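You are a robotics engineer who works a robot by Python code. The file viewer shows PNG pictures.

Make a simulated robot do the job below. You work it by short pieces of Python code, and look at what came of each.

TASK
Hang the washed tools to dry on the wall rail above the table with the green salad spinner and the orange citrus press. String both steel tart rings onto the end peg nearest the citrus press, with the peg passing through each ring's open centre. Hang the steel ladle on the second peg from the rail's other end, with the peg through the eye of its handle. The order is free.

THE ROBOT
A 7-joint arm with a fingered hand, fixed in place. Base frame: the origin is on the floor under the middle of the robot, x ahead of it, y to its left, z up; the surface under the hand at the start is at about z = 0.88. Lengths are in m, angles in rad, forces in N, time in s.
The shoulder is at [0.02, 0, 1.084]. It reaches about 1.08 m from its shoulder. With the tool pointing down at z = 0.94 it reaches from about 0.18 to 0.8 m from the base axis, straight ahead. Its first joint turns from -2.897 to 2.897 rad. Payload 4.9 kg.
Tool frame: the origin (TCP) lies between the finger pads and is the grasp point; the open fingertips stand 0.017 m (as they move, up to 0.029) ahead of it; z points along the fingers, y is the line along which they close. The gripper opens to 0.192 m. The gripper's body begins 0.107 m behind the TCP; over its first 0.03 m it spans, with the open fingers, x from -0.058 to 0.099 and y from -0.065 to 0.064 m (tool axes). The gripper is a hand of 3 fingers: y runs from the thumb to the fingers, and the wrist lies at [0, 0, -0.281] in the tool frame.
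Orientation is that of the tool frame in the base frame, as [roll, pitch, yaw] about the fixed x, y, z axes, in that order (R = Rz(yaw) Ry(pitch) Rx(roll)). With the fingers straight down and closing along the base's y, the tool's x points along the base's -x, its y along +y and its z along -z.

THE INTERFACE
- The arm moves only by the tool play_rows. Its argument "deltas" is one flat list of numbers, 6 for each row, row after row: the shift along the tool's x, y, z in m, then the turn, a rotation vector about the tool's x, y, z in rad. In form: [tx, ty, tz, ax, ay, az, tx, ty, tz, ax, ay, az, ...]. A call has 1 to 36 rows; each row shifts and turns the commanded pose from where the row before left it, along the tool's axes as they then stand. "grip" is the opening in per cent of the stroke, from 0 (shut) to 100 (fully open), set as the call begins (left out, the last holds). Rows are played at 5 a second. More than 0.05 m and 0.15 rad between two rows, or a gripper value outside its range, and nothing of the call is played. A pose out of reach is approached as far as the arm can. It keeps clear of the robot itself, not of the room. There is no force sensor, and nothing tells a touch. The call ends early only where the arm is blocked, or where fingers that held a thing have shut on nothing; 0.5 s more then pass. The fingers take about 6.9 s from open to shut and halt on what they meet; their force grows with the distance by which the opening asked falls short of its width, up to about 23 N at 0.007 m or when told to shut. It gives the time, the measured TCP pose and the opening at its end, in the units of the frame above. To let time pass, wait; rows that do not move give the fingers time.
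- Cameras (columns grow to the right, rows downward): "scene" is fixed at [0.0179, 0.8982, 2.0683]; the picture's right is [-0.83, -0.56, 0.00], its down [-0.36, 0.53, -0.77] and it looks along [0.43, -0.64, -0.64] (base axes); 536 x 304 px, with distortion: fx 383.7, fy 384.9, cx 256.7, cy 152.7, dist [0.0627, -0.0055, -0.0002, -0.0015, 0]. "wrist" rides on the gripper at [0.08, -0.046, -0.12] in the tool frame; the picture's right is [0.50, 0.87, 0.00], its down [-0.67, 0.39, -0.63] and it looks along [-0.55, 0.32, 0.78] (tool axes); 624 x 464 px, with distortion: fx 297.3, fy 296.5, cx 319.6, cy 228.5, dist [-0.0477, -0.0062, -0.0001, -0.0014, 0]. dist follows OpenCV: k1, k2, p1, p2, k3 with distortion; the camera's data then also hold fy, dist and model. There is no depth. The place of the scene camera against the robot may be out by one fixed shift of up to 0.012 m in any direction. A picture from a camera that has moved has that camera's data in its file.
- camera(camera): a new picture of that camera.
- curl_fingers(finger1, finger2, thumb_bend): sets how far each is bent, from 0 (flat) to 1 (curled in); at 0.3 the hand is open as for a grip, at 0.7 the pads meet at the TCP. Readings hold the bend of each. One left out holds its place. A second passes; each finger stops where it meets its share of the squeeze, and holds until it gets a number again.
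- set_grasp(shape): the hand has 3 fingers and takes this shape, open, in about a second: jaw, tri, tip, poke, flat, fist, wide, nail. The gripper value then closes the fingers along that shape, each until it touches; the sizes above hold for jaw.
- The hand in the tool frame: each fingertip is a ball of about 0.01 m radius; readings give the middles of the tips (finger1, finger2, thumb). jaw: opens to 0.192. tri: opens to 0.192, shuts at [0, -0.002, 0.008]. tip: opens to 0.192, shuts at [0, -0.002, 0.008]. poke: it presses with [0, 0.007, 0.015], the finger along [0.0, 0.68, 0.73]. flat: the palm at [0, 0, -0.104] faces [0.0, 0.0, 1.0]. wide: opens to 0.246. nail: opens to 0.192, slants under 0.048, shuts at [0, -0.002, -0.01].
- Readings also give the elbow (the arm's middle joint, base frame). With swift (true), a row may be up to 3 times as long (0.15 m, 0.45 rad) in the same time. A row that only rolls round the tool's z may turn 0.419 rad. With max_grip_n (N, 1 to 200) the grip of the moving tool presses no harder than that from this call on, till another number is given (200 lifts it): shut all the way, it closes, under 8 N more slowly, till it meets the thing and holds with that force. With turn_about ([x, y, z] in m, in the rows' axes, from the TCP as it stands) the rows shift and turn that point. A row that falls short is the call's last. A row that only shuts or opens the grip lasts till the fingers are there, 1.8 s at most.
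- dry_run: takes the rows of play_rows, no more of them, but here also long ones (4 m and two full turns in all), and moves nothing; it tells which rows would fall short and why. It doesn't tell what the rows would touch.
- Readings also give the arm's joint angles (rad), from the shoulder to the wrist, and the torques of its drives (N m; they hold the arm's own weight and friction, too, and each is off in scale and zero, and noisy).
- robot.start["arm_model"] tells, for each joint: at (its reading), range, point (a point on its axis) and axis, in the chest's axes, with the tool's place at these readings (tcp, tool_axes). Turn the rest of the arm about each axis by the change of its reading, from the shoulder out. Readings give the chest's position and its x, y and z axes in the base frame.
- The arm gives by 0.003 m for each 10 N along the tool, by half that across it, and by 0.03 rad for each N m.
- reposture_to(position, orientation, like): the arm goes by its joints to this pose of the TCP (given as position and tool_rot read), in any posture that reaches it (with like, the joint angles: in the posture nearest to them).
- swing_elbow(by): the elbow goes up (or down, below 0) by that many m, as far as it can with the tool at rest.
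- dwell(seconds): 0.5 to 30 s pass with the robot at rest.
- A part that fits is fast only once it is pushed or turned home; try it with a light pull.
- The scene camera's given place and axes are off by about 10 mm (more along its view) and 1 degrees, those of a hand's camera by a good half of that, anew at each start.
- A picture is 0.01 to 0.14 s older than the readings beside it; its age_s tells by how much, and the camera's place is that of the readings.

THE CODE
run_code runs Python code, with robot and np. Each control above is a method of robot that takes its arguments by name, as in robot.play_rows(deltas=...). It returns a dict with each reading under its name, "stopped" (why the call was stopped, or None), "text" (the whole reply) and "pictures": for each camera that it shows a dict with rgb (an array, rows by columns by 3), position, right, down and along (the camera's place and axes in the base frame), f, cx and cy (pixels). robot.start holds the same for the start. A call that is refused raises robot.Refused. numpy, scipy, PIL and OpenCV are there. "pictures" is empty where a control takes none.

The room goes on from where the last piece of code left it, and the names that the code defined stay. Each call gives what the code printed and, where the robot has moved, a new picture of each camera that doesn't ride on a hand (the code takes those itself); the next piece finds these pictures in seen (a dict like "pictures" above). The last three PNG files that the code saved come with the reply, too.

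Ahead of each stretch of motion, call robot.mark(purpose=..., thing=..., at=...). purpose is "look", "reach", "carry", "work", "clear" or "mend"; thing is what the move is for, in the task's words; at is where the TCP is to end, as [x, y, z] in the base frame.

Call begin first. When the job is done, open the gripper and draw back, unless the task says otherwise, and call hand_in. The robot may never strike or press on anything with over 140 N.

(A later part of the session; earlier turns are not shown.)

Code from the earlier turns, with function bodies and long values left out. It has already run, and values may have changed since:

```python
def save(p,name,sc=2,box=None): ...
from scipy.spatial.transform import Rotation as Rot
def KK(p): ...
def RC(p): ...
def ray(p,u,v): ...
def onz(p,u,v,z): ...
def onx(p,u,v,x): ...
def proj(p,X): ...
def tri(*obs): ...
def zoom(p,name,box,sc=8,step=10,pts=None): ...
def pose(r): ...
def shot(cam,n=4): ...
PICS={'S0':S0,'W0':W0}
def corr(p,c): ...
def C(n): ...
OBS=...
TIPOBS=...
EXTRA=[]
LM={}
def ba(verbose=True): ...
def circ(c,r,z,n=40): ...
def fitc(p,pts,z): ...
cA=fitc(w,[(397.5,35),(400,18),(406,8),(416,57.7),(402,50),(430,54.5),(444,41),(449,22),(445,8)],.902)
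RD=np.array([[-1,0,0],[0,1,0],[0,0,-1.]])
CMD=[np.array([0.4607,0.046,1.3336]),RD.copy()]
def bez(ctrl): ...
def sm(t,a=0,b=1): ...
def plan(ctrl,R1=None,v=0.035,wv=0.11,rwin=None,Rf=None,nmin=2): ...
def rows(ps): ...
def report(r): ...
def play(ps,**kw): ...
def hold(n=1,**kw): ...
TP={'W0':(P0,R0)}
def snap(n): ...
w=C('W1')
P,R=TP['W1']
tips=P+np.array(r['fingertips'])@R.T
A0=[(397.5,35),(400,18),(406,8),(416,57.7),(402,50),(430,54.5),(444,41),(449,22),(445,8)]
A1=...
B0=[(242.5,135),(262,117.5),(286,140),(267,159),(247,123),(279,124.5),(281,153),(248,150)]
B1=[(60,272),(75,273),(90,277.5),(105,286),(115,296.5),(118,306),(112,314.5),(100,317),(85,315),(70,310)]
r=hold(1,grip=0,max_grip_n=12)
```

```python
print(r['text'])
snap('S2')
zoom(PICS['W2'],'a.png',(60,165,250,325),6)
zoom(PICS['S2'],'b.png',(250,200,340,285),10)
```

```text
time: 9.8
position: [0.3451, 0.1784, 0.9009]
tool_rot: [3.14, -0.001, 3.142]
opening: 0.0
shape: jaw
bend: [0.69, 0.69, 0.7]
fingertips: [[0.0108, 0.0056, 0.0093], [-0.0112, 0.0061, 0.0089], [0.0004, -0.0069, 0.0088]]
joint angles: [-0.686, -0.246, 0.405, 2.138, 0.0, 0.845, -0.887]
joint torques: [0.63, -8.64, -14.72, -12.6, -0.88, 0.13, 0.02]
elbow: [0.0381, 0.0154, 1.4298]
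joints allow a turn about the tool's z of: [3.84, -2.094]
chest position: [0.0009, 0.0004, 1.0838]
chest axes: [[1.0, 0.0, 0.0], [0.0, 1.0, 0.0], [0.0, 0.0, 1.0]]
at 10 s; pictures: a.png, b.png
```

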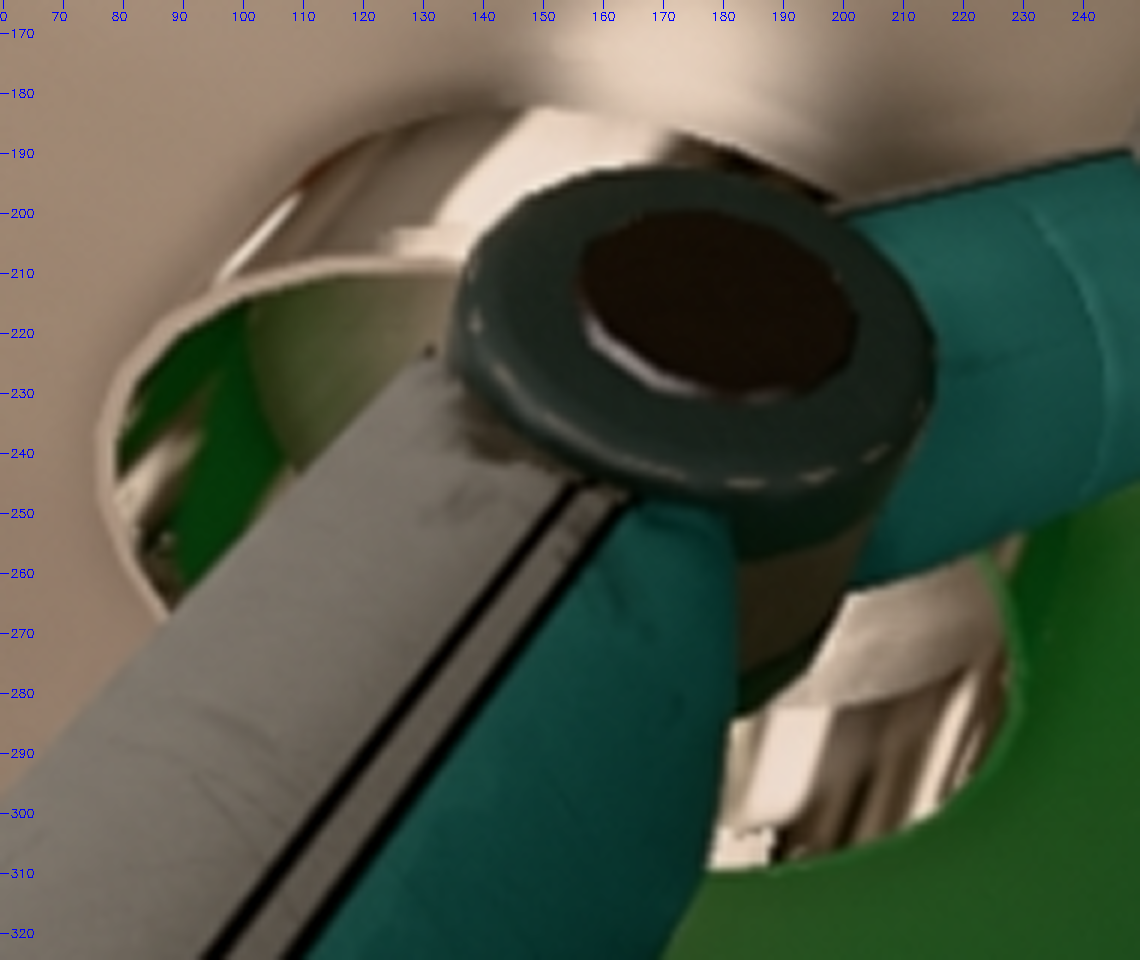

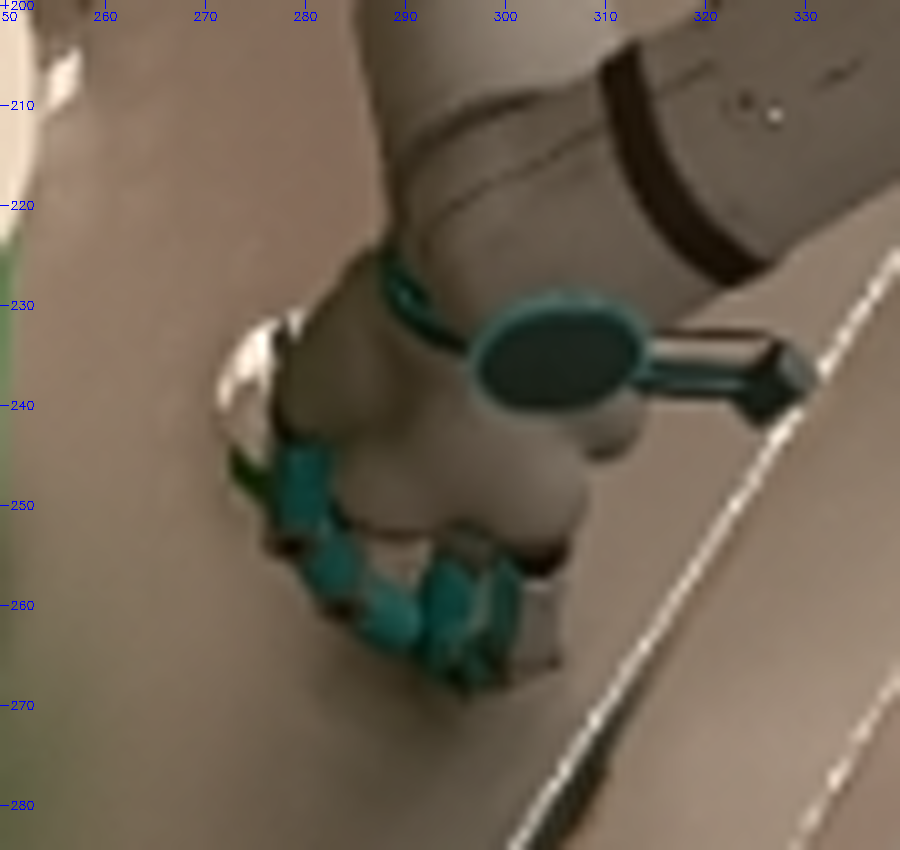

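```python
A2=[(130,208.5),(110,209.7),(92,215.5),(81,226),(77,240),(79.5,253),(86,265),(228.5,275),(225,291),(212,302.5),(195,308.3),(180,309.5),(224,259)]
for z in (.899,.901,.903):print(z,fitc(C('W2'),A2,z))
```

```text
0.899 (array([0.4235, 0.1233]), np.float64(0.04159151230902979), np.float64(0.00019624837144614372))
0.901 (array([0.4209, 0.1236]), np.float64(0.04086803793078382), np.float64(0.00019283467810750663))
0.903 (array([0.4182, 0.124 ]), np.float64(0.04014456355254264), np.float64(0.00018942098476886111))
at 10 s; pictures: none, as the robot has not moved
```

```python
def Rz(d): return Rot.from_euler('z',d,degrees=True).as_matrix()
def Ry(d): return Rot.from_euler('y',d,degrees=True).as_matrix()
def Rx(d): return Rot.from_euler('x',d,degrees=True).as_matrix()
RA=Rz(-30)@RD
robot.mark(purpose='mend',thing='steel tart ring',at=[0.421,0.1235,0.901])
ps=plan([[0.3456,0.1772,0.96],[0.39,0.14,0.965],[0.421,0.1235,0.95]],RA,v=0.008,wv=0.05);print(len(ps))
r=play(ps,grip=58,max_grip_n=200)
snap('W3');w=C('W3')
zoom(PICS['W3'],'a.png',(0,0,624,464),2,step=50,pts=proj(w,np.vstack([circ([.4212,.1235],.041,.901),circ([.4212,.1235],.041,.881)])))
```

```text
19
t 14.0 stopped None pos [0.4218 0.1224 0.9514] err [ 0.0008 -0.0011  0.0014] rerr [ 0.0016 -0.005  -0.003 ] open 0.1115 
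 tips [[0.0564, 0.0321, 0.0074], [-0.057, 0.0341, 0.0076], [-0.0003, -0.066, 0.0076]] bend [0.47, 0.47, 0.47] 
 q [-0.463, -0.168, 0.347, 1.981, -0.003, 0.979, -0.585] tau [-0.67, -11.39, -16.96, -13.92, -1.13, 0.0, 0.07]
at 14 s; pictures: scene, a.png
```

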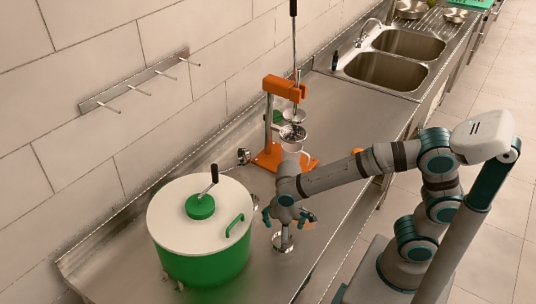

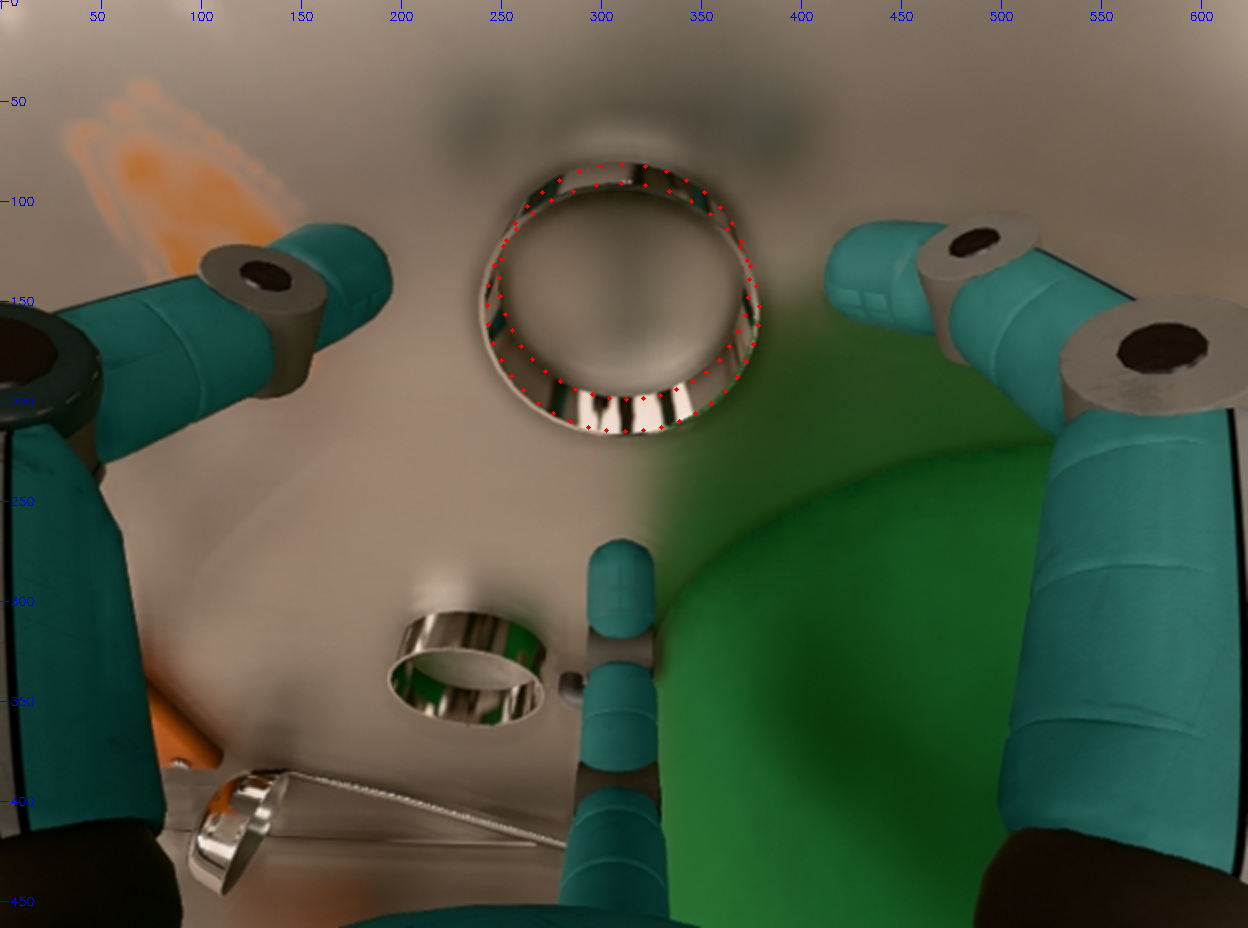

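```python
play(plan([[0.4208,0.1235,0.9012]],v=0.025))
r=hold(1,grip=41.5)
snap('W4');save(PICS['W4'],'a.png',2)
```

```text
t 15.3 stopped None pos [0.4213 0.1232 0.9022] err [ 0.0005 -0.0003  0.001 ] rerr [ 0.0036 -0.004  -0.003 ] open 0.1115 
 tips [[0.0564, 0.0321, 0.0074], [-0.057, 0.0341, 0.0076], [-0.0003, -0.066, 0.0076]] bend [0.47, 0.47, 0.47] 
 q [-0.463, -0.115, 0.401, 1.991, -0.005, 0.864, -0.585] tau [-0.46, -11.56, -17.6, -13.02, -0.9, 0.06, 0.14]
t 16.6 stopped None pos [0.4214 0.1233 0.9022] err [ 0.0006 -0.0002  0.001 ] rerr [ 0.0016 -0.005  -0.003 ] open 0.0807 
 tips [[0.0417, 0.0245, 0.0065], [-0.042, 0.0237, 0.0069], [-0.0004, -0.0508, 0.0072]] bend [0.54, 0.54, 0.53] 
 q [-0.463, -0.115, 0.401, 1.993, -0.005, 0.864, -0.585] tau [-0.21, -11.77, -17.48, -13.0, -0.97, 0.08, 0.04]
at 17 s; pictures: scene, a.png
```

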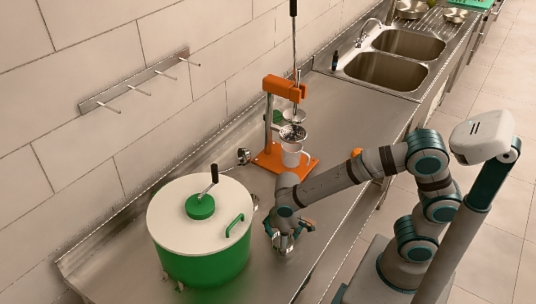

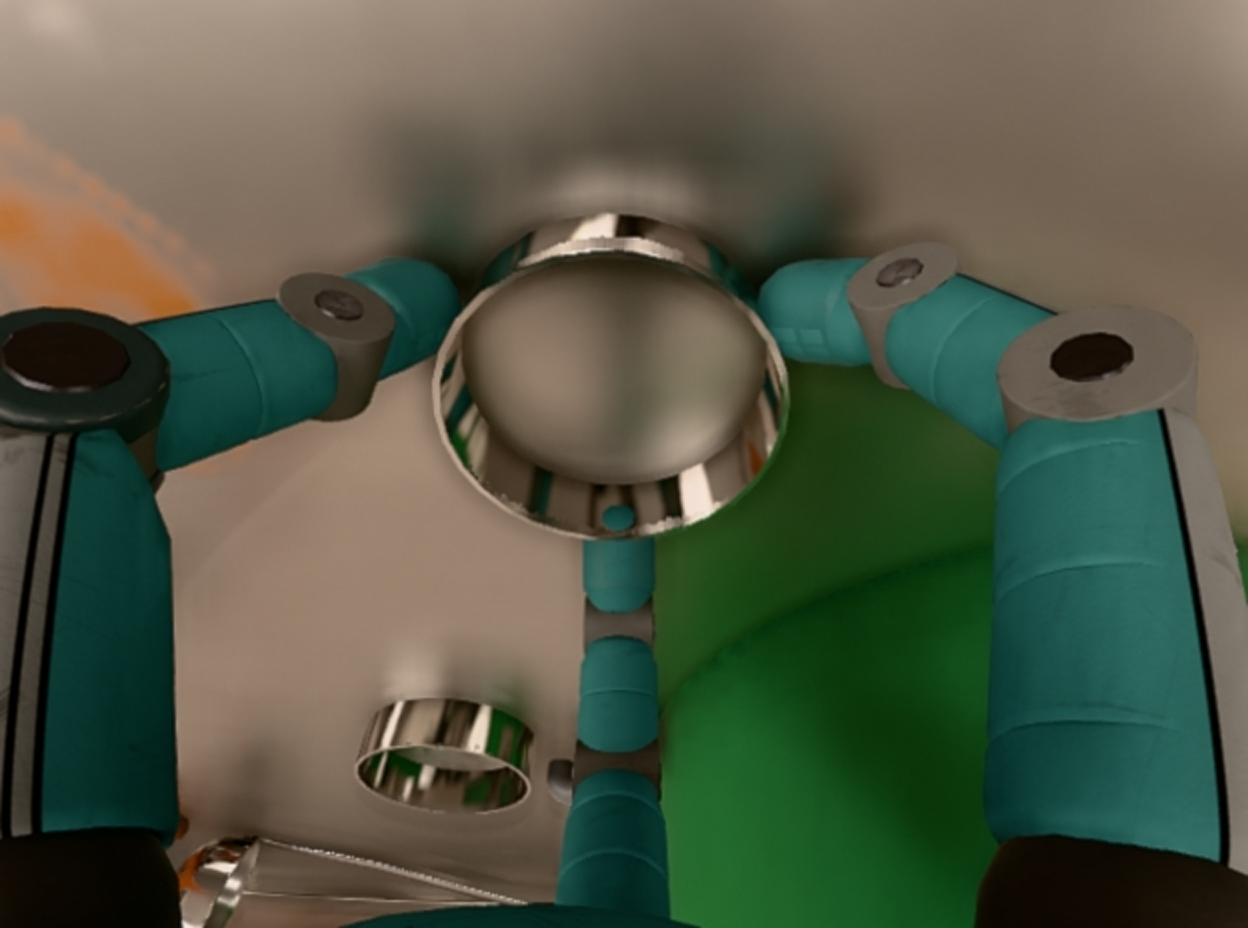

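```python
def handpts(op):
    pts=[]
    for a in (30,150,270):
        u=np.array([np.cos(np.radians(a)),np.sin(np.radians(a)),0]);rt=op/2+.01;rk=min(.09,.055+.3*op)
        pts+=[(u*rt+[0,0,.008],.011),(u*(rt+rk)/2+[0,0,-.02],.013),(u*rk+[0,0,-.048],.016),(u*.045+[0,0,-.12],.022)]
    pts+=[(np.array([0,0,-.14]),.06),(np.array([.085,-.049,-.13]),.025),(np.array([0,0,-.21]),.05),(np.array([0,0,-.281]),.07)]
    return pts
def clear(ps,op,extra=[]):
    best={}
    def cyl(X,c,r,zt): 
        dr=np.linalg.norm(X[:2]-c)-r;dz=X[2]-zt
        return np.hypot(max(dr,0),max(dz,0)) if (dr>0 or dz>0) else max(dr,dz)
    def box(X,lo,hi): return np.linalg.norm(np.maximum(0,np.maximum(np.array(lo)-X,X-np.array(hi))))
    for i,(P,R) in enumerate(ps):
        for j,(t,r) in enumerate(handpts(op)+extra):
            X=P+R@t
            for n,d in dict(spin=cyl(X,[.647,.2975],.178,1.10),crank=cyl(X,[.6475,.214],.012,1.235),press=box(X,[.59,-.32,.88],[.78,-.215,1.31]),lever=cyl(X,[.655,-.265],.015,1.7),pbase=box(X,[.517,-.356,.88],[.772,-.172,.902]),wall=.975-X[0],splash=box(X,[.955,-1,.8],[1,1,.976])).items():
                if n not in best or d-r<best[n][0]: best[n]=(round(float(d-r),3),i,j)
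    return best
robot.mark(purpose='carry',thing='steel tart ring',at=[0.94,-0.009,1.38])
r=play(plan([CMD[0]+[0,0,.05]],v=0.025))
snap('W5');save(PICS['W5'],'a.png',2)
RH=Ry(-90)@RA
ps=plan([[0.40,0.08,1.2],[0.55,-0.009,1.40],[0.82,-0.009,1.40]],RH,v=0.042,rwin=(.1,.95));print(len(ps),clear(ps,.083),robot.dry_run(deltas=rows(ps))['text'])
```

```text
t 18.1 stopped None pos [0.4209 0.1216 0.9507] err [ 0.0001 -0.0019 -0.0005] rerr [ 0.0016 -0.005  -0.003 ] open 0.0818 
 tips [[0.0417, 0.0245, 0.0065], [-0.042, 0.0237, 0.0069], [-0.0005, -0.0508, 0.0064]] bend [0.54, 0.54, 0.53] 
 q [-0.463, -0.168, 0.349, 1.977, -0.003, 0.983, -0.586] tau [-0.58, -10.58, -17.32, -14.51, -1.0, 0.04, 0.2]
23 {'spin': (0.035, 0, 6), 'crank': (0.146, 0, 6), 'press': (0.13, 22, 10), 'lever': (0.161, 18, 10), 'pbase': (0.267, 0, 10), 'wall': (0.136, 22, 0), 'splash': (0.395, 22, 13)} every row is in reach
fingertips at the last pose, as now bent (base frame): [[0.827, 0.033, 1.375], [0.827, -0.009, 1.448], [0.827, -0.053, 1.374]]
at 18 s; pictures: scene, a.png
```

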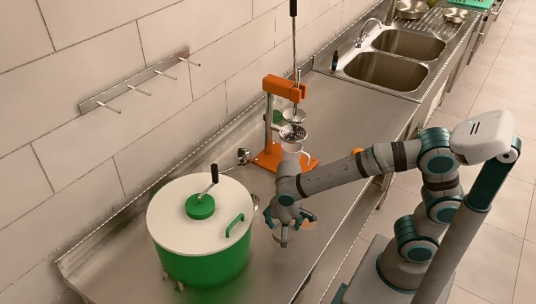

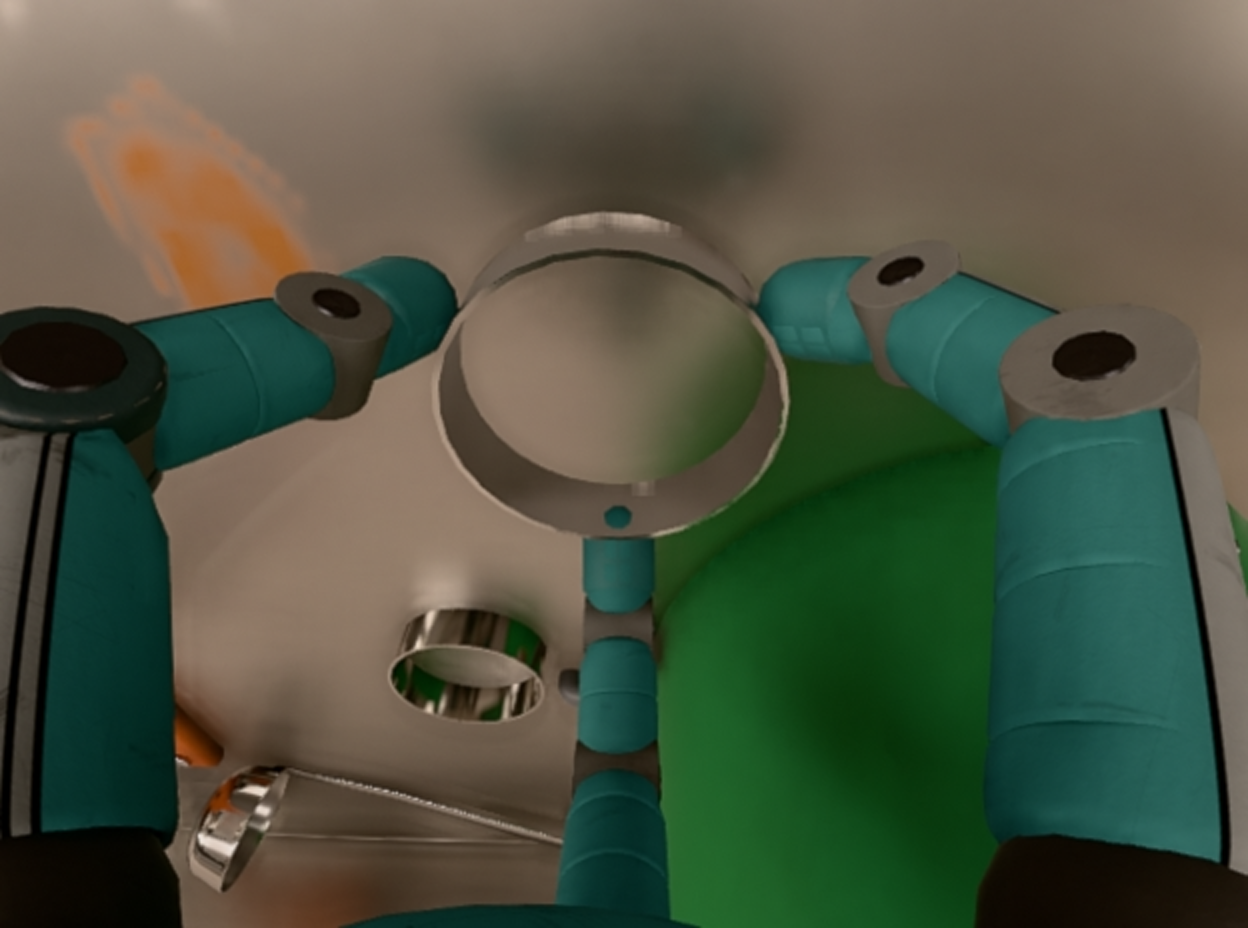

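```python
r=play(ps)
snap('W6');snap('S6');w=C('W6')
pegs=np.array([[x,y,z] for y in (.348,.23,.111,-.0086) for x,z in ((.975,1.4145),(.878,1.418))])
zoom(PICS['W6'],'a.png',(0,0,624,464),2,step=50,pts=proj(w,pegs[4:]))
```

```text
t 23.9 stopped None pos [ 0.8215 -0.0099  1.4004] err [ 0.0015 -0.0009  0.0004] rerr [0.0016 0.0021 0.0012] open 0.0815 
 tips [[0.0417, 0.0245, 0.0065], [-0.042, 0.0237, 0.0069], [-0.0005, -0.0508, 0.0064]] bend [0.54, 0.54, 0.53] 
 q [-0.007, -0.461, 1.548, 0.485, -1.4, 0.009, 0.354] tau [-1.25, -14.87, -27.55, -18.58, -0.35, -0.29, -0.04]
at 24 s; pictures: scene, a.png
```

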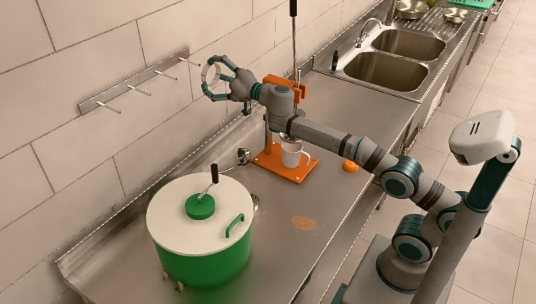

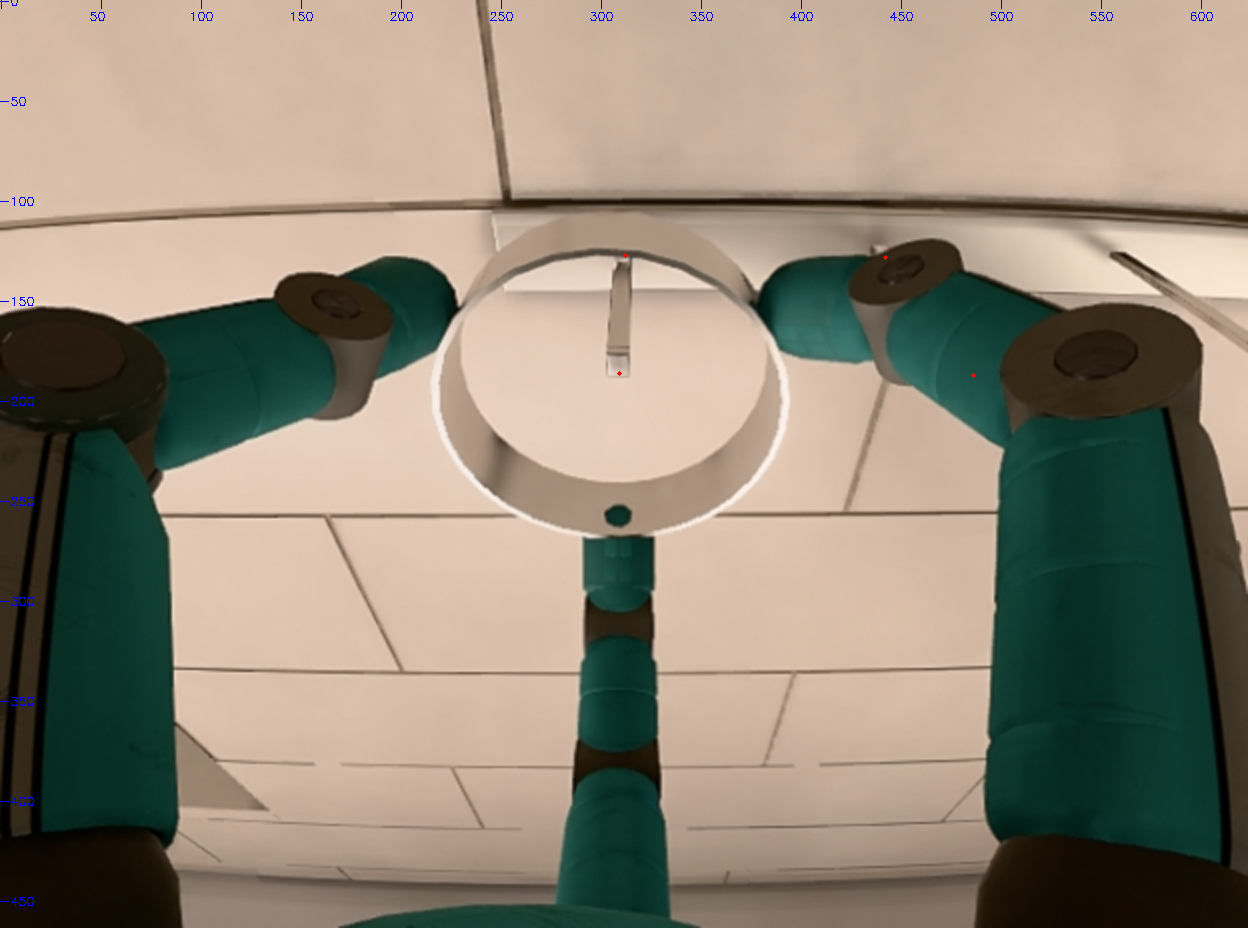

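```python
zoom(PICS['W6'],'a.png',(235,90,345,200),10)
zoom(PICS['W6'],'b.png',(524,95,624,195),10,pts=proj(w,pegs[2:4]))
P,R=TP['W6'];tips=P+np.array(r['fingertips'])@R.T
zoom(PICS['S6'],'c.png',(115,40,255,110),10,pts=proj(C('S6'),tips))
```

```text
at 24 s; pictures: a.png, b.png, c.png
```

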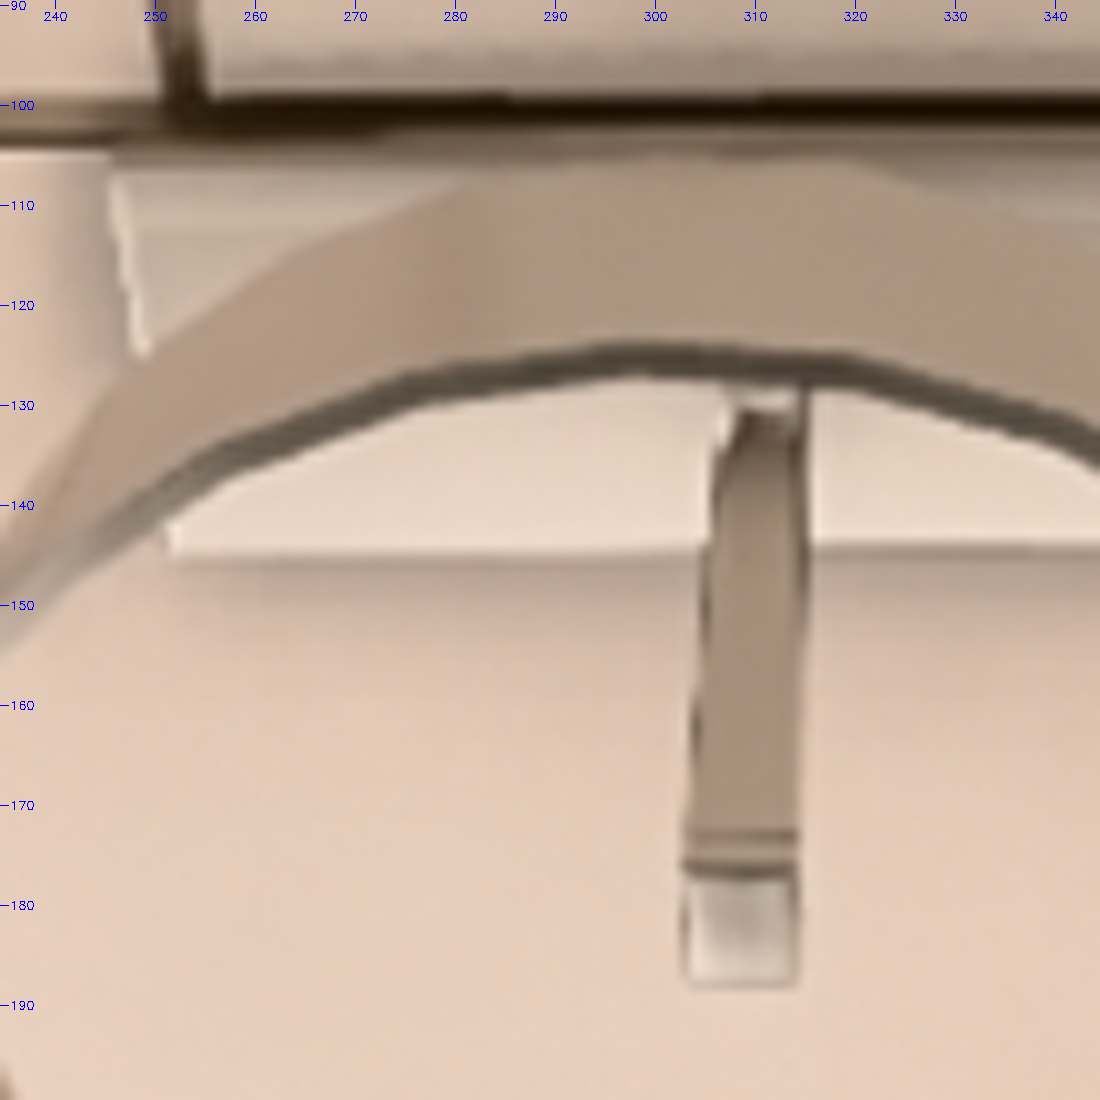

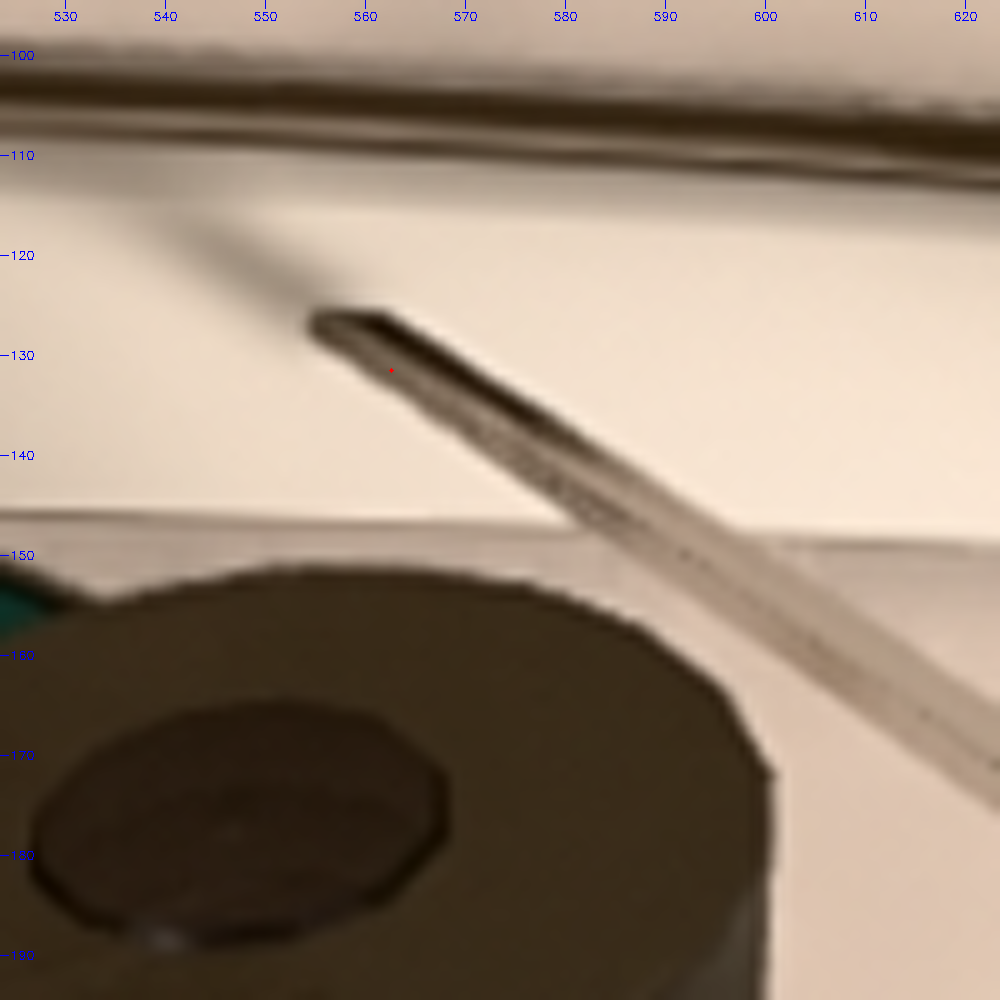

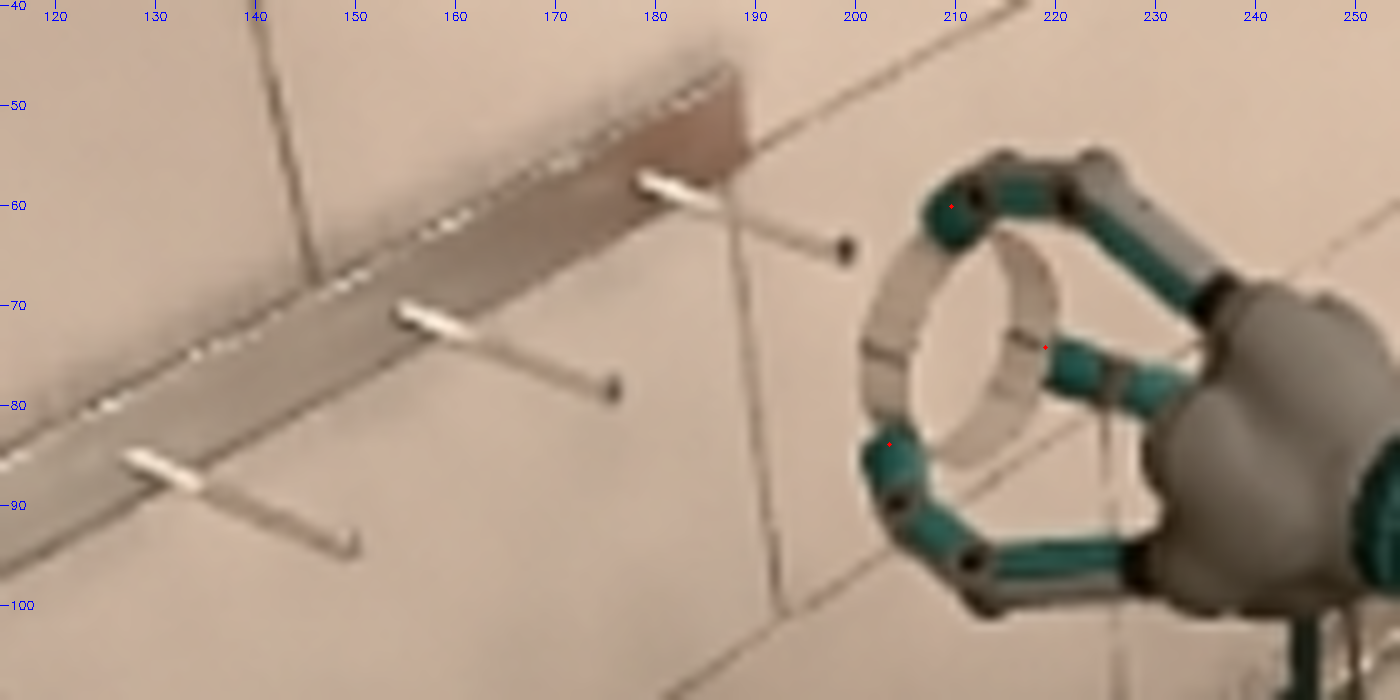

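```python
ft=np.array(r['fingertips'])
TIPOBS+=[('S6',*TP['W6'],ft[0],203.5,85.2,.7),('S6',*TP['W6'],ft[1],209.8,61.2,.7),('S1',*TP['W1'],[-0.0625,0.0357,0.0077],273.5,244.3,.7),('S1',*TP['W1'],[0.0621,0.0346,0.0079],305.7,262.3,.7)]
OBS['ringA']+=[('W1',*proj(C('W1'),[*fitc(C('W1'),A1,.901)[0],.901])[0])]
OBS['ringA'][1]=('W0',*proj(C('W0'),[*fitc(C('W0'),A0,.901)[0],.901])[0])
OBS['ringB']=[('W0',*proj(C('W0'),[*fitc(C('W0'),B0,.901)[0],.901])[0]),('W1',*proj(C('W1'),[*fitc(C('W1'),B1,.901)[0],.901])[0])]
OBS['T2']+=[('W6',423,255.5)]
OBS['p4t']=[('S0',199,64.5),('W6',308.6,182)]
OBS['p2b']=[('S0',127.5,85.3),('W6',558.5,127.3)]
OBS['railTR']=[('S0',188.2,46.3),('W6',251.3,145)]
EXTRA.append(lambda L,wx,wk:[(L['ringA'][2]-L['ringB'][2])/.0005])
x=ba()
ps=plan([[0.90,-0.009,1.402],[0.93,-0.009,1.40],[0.94,-0.009,1.387]],v=0.02);print(len(ps),clear(ps,.083),robot.dry_run(deltas=rows(ps))['text'])
```

```text
tip S0 [0.0647 0.0094]
tip S0 [0.1144 0.1933]
tip W0 [-0.3341 -1.7965]
tip W0 [2.0116 0.1515]
tip W0 [ 0.8558 -0.5151]
tip S6 [ 0.504  -0.5598]
tip S6 [ 0.3913 -0.4529]
tip S1 [-0.0344 -0.1265]
tip S1 [ 0.3077 -0.0735]
cost 9.189909489155118 
S [-0.001   0.0046 -0.0093 -0.0114  0.0039 -0.0067] [0.0062 0.0058 0.0046 0.0042 0.0047 0.0023] 
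W [ 0.0068  0.0027  0.0077 -0.0124 -0.0017  0.0038] [0.0011 0.0014 0.0016 0.0034 0.0036 0.0033] 
wall [ 0.9908 -0.0047  0.993   0.2018  0.0004 -0.0009] [0.003  0.0052 0.004  0.0016 0.0009 0.0016]
scrB [ 0.7595 -0.1975  0.8989] [0.0049 0.0041 0.0071]
scrF [ 0.5403 -0.1966  0.8989] [0.0026 0.0037 0.0071]
hf1 [0.5047 0.2585 1.0935] [0.0014 0.0016 0.0025]
hf2 [0.5046 0.3383 1.0935] [0.0015 0.0019 0.0025]
hub [0.6484 0.2962 1.1498] [0.002  0.002  0.0026]
crank [0.6502 0.2138 1.2252] [0.002  0.0017 0.0023]
splash [0.9661 0.6586 0.9718] [0.0043 0.0034 0.0044]
ringA [0.3463 0.1762 0.9013] [0.0012 0.0012 0.0024]
ringB [0.6389 0.0337 0.9013] [0.0024 0.0018 0.0024]
p4t [ 0.8821 -0.01    1.418 ] [0.0027 0.0012 0.0017]
p2b [0.981  0.2285 1.4146] [0.0026 0.0022 0.0015]
railTR [ 0.9835 -0.0698  1.436 ] [0.0034 0.0017 0.0018]
10 {'spin': (0.216, 0, 13), 'crank': (0.19, 9, 15), 'press': (0.13, 1, 10), 'lever': (0.171, 7, 15), 'pbase': (0.397, 9, 13), 'wall': (0.016, 9, 0), 'splash': (0.32, 9, 13)} every row is in reach
fingertips at the last pose, as now bent (base frame): [[0.947, 0.033, 1.362], [0.947, -0.009, 1.435], [0.947, -0.053, 1.361]]
at 24 s; pictures: scene
```

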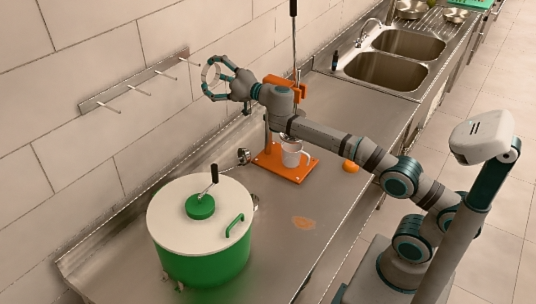

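```python
ps=plan([[0.90,-0.0095,1.404],[0.935,-0.0095,1.402],[0.942,-0.0095,1.383]],v=0.02)
r=play(ps)
snap('W7');snap('S7');w=C('W7')
zoom(PICS['W7'],'a.png',(190,80,430,400),4,step=20,pts=proj(w,LM['p4t']))
zoom(PICS['S7'],'c.png',(135,30,255,110),10)
```

```text
t 26.3 stopped None pos [ 0.9411 -0.0108  1.3836] err [-0.0009 -0.0013  0.0006] rerr [0.0036 0.0021 0.0002] open 0.0815 
 tips [[0.0417, 0.0245, 0.0065], [-0.042, 0.0237, 0.0069], [-0.0005, -0.0508, 0.0064]] bend [0.54, 0.54, 0.53] 
 q [-0.005, 0.188, 1.073, 0.311, -1.375, 0.007, 0.328] tau [0.07, -21.43, -27.52, -18.53, -0.31, -0.55, 0.06]
at 26 s; pictures: scene, a.png, c.png
```

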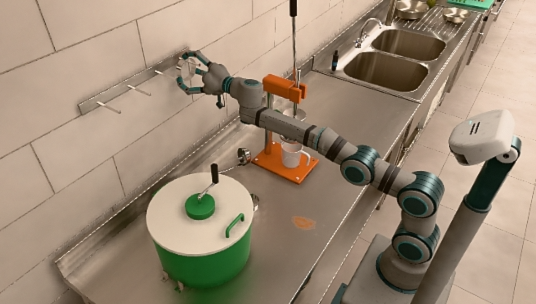

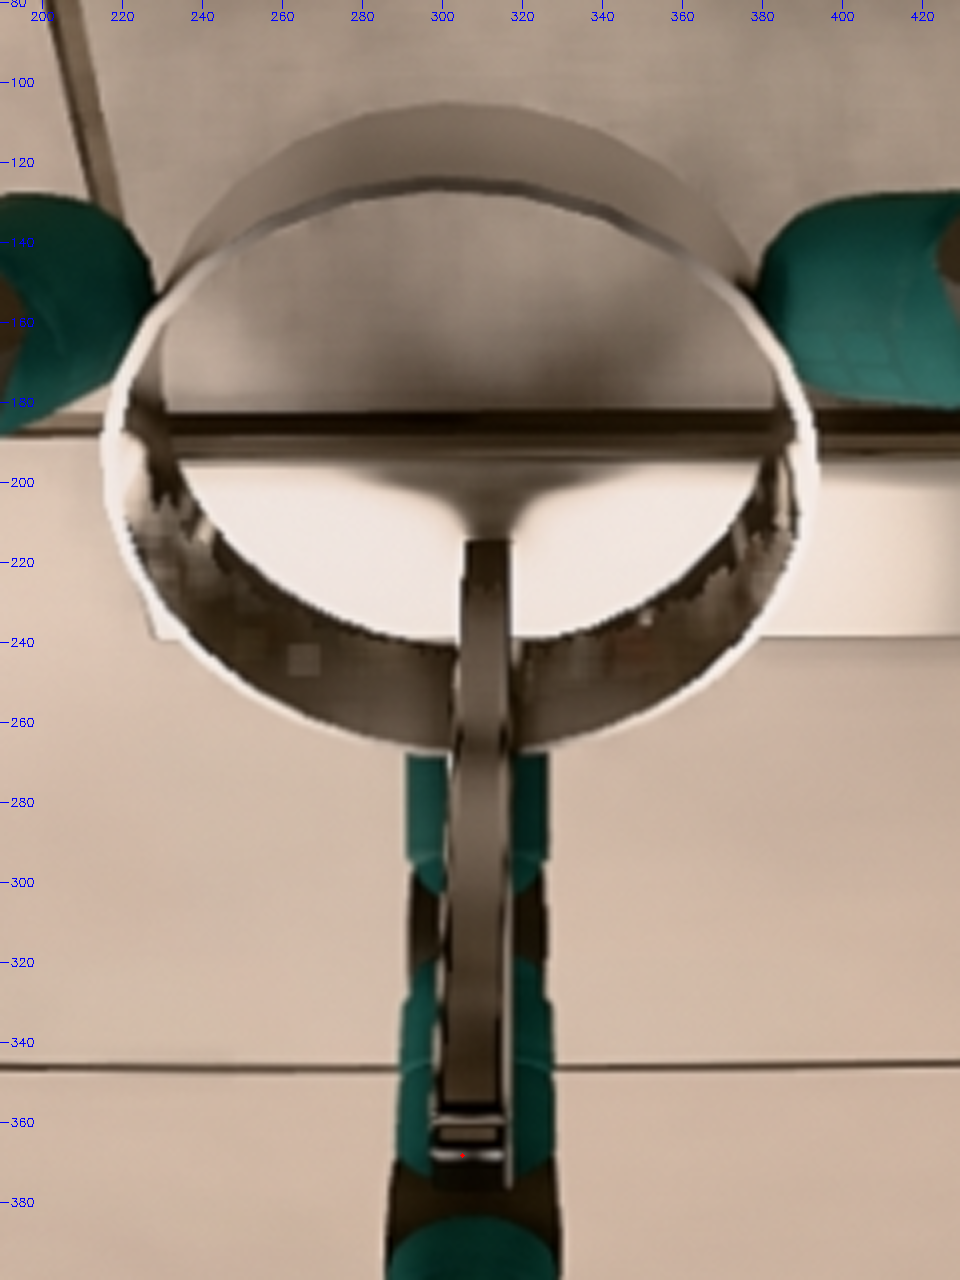

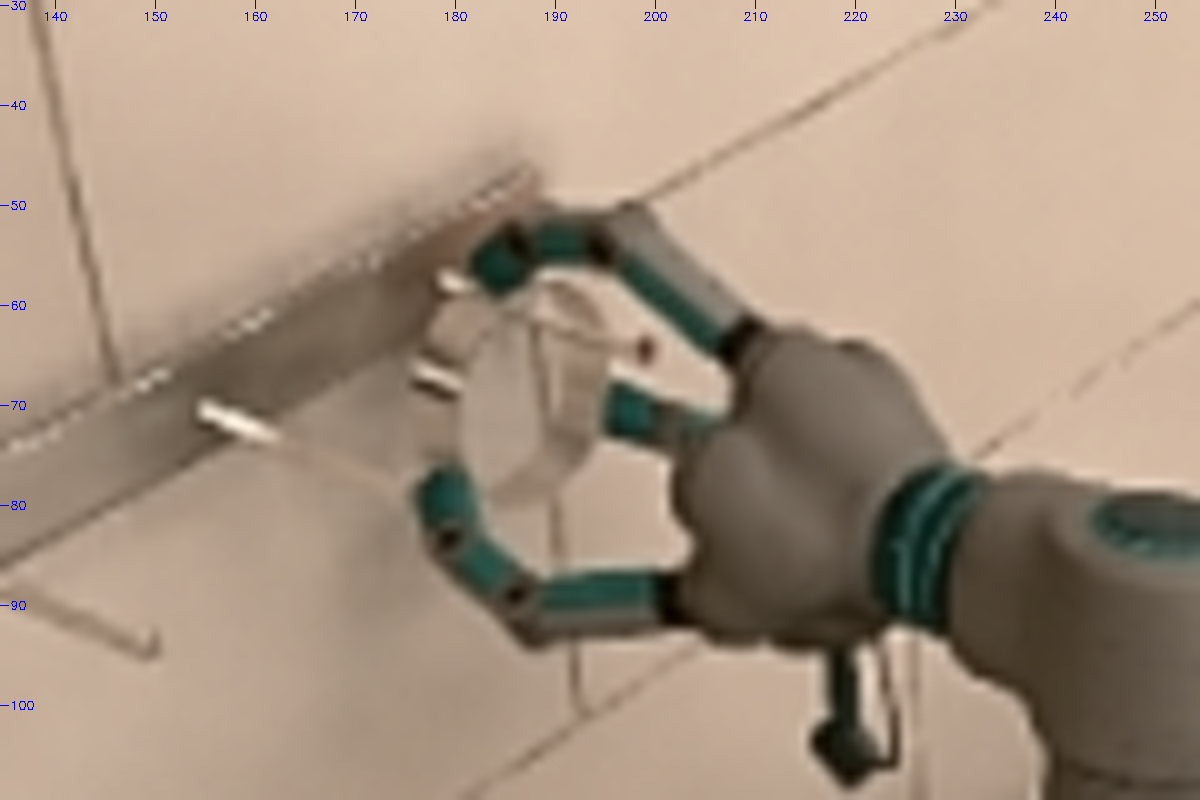

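```python
print(tri((C('W6'),308.6,173),(C('W7'),307,356)),tri((C('W6'),308.6,188.3),(C('W7'),307,377)),tri((C('W6'),251.3,145),(C('W7'),228.5,239.5)),onx(C('W7'),311.3,214.3,.983))
robot.mark(purpose='clear',thing='steel tart ring',at=[0.82,-0.0095,1.382])
r=play([(CMD[0]+[0,0,-.001],CMD[1])]+[(CMD[0]+[0,0,-.002],CMD[1])]*3,grip=58)
snap('W8');save(PICS['W8'],'a.png',2)
```

```text
(array([ 0.8845, -0.0095,  1.4125]), [0.0004, 0.0004]) (array([ 0.8801, -0.0096,  1.4218]), [0.0004, 0.0004]) (array([ 0.9793, -0.068 ,  1.4344]), [0.0008, 0.0008]) [ 0.983  -0.0096  1.4158]
t 27.4 stopped None pos [ 0.9413 -0.0105  1.3802] err [-0.0007 -0.001  -0.0008] rerr [0.0016 0.0021 0.0002] open 0.1103 
 tips [[0.0561, 0.0319, 0.0068], [-0.0562, 0.0323, 0.0066], [-0.0002, -0.065, 0.0077]] bend [0.47, 0.47, 0.47] 
 q [-0.007, 0.187, 1.093, 0.293, -1.374, 0.009, 0.328] tau [-0.19, -21.11, -27.18, -18.45, -0.47, -0.41, 0.07]
at 27 s; pictures: scene, a.png
```

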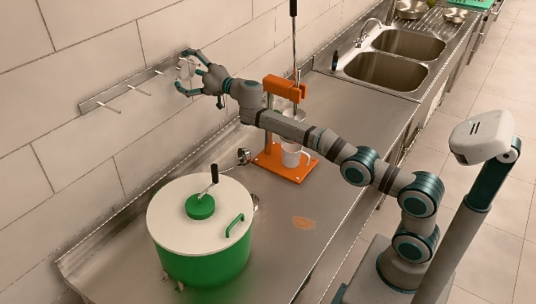

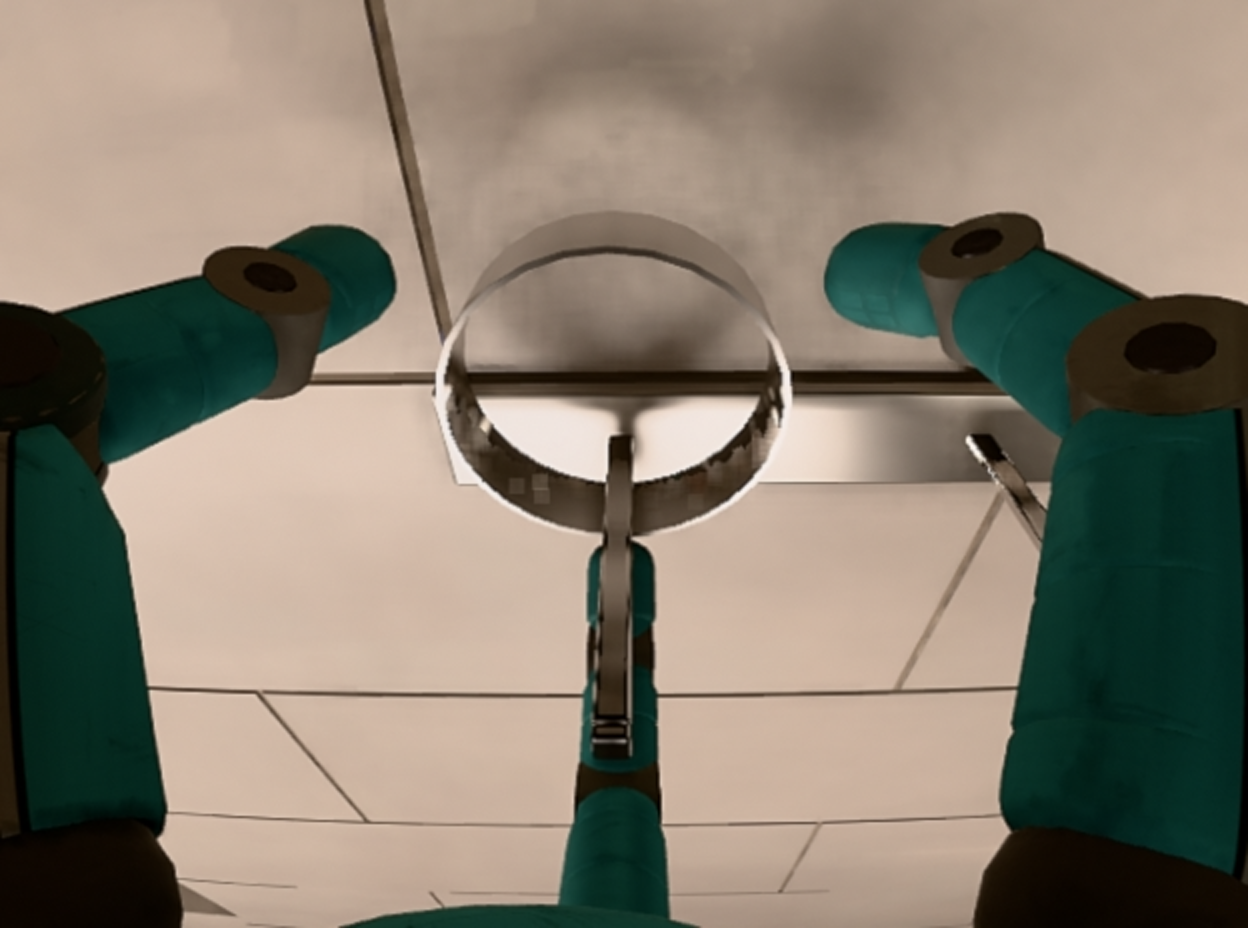

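```python
def chain(segs,Rf,v=0.04,wv=0.11):
    # segs: list of bezier control lists (each continuing from the last); Rf(u), u in 0..len(segs)
    fs=[];p=CMD[0]
    for s_ in segs: fs.append(bez([p]+list(s_)));p=np.array(s_[-1],float)
    N=len(fs);vs=v if hasattr(v,'__len__') else [v]*N
    pf=lambda u:fs[min(int(u),N-1)](u-min(int(u),N-1))
    ts=np.linspace(0,N,300*N+1);Ps=np.array([pf(t) for t in ts]);Rs=Rot.from_matrix([Rf(t) for t in ts])
    vv=np.interp(ts[1:],np.arange(N)+.5,vs)
    c=np.maximum(np.linalg.norm(np.diff(Ps,axis=0),axis=1)/vv,(Rs[:-1].inv()*Rs[1:]).magnitude()/wv)+1e-9;cs=np.r_[0,np.cumsum(c)]
    n=2
    while True:
        k=np.arange(n)+.5;wt=np.minimum(1,np.minimum(k,n-k)/3.)
        if wt.sum()>=cs[-1]:break
        n+=1
    tt=np.interp(np.cumsum(wt)/wt.sum()*cs[-1],cs,ts);tt[-1]=N
    return [(pf(t),Rf(t)) for t in tt]
def slerp(Ra,Rb,s): return Ra@Rot.from_rotvec(Rot.from_matrix(Ra.T@Rb).as_rotvec()*s).as_matrix()
ps=chain([[[0.91,-0.0095,1.385],[0.84,-0.0095,1.385]],[[0.70,-0.0095,1.385],[0.639,0.0,1.2],[0.6385,0.0325,0.96]]],lambda u:slerp(RH,RD,sm(u,1.0,1.9)),v=[.03,.04])
print(len(ps),clear(ps,.111),robot.dry_run(deltas=rows(ps))['text'])
print(clear([(np.array([.639,.034,.901]),RD)],.111))
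for p,R in ps: print(p,R[:,2],p-0.281*R[:,2])
```

```text
25 {'spin': (0.027, 24, 12), 'crank': (0.1, 24, 15), 'press': (0.106, 10, 10), 'lever': (0.141, 11, 10), 'pbase': (0.137, 24, 9), 'wall': (0.019, 0, 8), 'splash': (0.226, 24, 6)} every row is in reach
fingertips at the last pose, as now bent (base frame): [[0.583, 0.065, 0.952], [0.695, 0.065, 0.952], [0.639, -0.032, 0.951]]
{'spin': (0.026, 0, 12), 'crank': (0.098, 0, 15), 'press': (0.145, 0, 10), 'lever': (0.18, 0, 10), 'pbase': (0.111, 0, 10), 'wall': (0.244, 0, 6), 'splash': (0.224, 0, 6)}
[ 0.9371 -0.0095  1.3816] [ 1.  0. -0.] [ 0.6561 -0.0095  1.3816]
[ 0.9222 -0.0095  1.3829] [ 1.  0. -0.] [ 0.6412 -0.0095  1.3829]
[ 0.8973 -0.0095  1.3841] [ 1.  0. -0.] [ 0.6163 -0.0095  1.3841]
[ 0.8657 -0.0095  1.3848] [ 1.  0. -0.] [ 0.5847 -0.0095  1.3848]
[ 0.8315 -0.0095  1.3848] [ 1.      0.0006 -0.0023] [ 0.5505 -0.0097  1.3854]
[ 0.7967 -0.0091  1.3785] [ 0.9979  0.0163 -0.0631] [ 0.5163 -0.0137  1.3962]
[ 0.7707 -0.0085  1.3671] [ 0.9854  0.0404 -0.1656] [ 0.4938 -0.0198  1.4136]
[ 0.7527 -0.0077  1.3549] [ 0.9618  0.0613 -0.2668] [ 0.4824 -0.0249  1.4299]
[ 0.7382 -0.0068  1.342 ] [ 0.9275  0.0785 -0.3656] [ 0.4776 -0.0289  1.4448]
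[ 0.7259 -0.0059  1.3284] [ 0.8827  0.092  -0.4608] [ 0.4778 -0.0317  1.4579]
[ 0.7149 -0.0048  1.3139] [ 0.8282  0.1016 -0.5512] [ 0.4822 -0.0334  1.4688]
[ 0.7051 -0.0036  1.2985] [ 0.7645  0.1072 -0.6357] [ 0.4903 -0.0337  1.4772]
[ 0.6961 -0.0023  1.2821] [ 0.6923  0.1087 -0.7134] [ 0.5015 -0.0329  1.4825]
[ 0.6877 -0.0008  1.2644] [ 0.6126  0.1061 -0.7832] [ 0.5156 -0.0306  1.4844]
[0.6799 0.0008 1.2451] [ 0.5263  0.0994 -0.8445] [ 0.532  -0.0271  1.4824]
[0.6726 0.0027 1.2239] [ 0.4345  0.0886 -0.8963] [ 0.5505 -0.0222  1.4757]
[0.6656 0.0049 1.1999] [ 0.3382  0.074  -0.9382] [ 0.5705 -0.0159  1.4636]
[0.6588 0.0076 1.1721] [ 0.2386  0.0558 -0.9695] [ 0.5917 -0.008   1.4445]
[0.6521 0.0112 1.1373] [ 0.137  0.034 -0.99 ] [0.6136 0.0016 1.4155]
[0.6464 0.0155 1.0981] [ 0.0554  0.0144 -0.9984] [0.6309 0.0114 1.3786]
[0.6424 0.02   1.0587] [ 0.0098  0.0026 -0.9999] [0.6397 0.0193 1.3397]
[0.6399 0.0248 1.0192] [-0. -0. -1.] [0.6399 0.0248 1.3002]
[0.6388 0.029  0.9863] [-0. -0. -1.] [0.6388 0.029  1.2673]
[0.6385 0.0316 0.9666] [-0. -0. -1.] [0.6385 0.0316 1.2476]
[0.6385 0.0325 0.96  ] [-0. -0. -1.] [0.6385 0.0325 1.241 ]
at 27 s; pictures: scene
```

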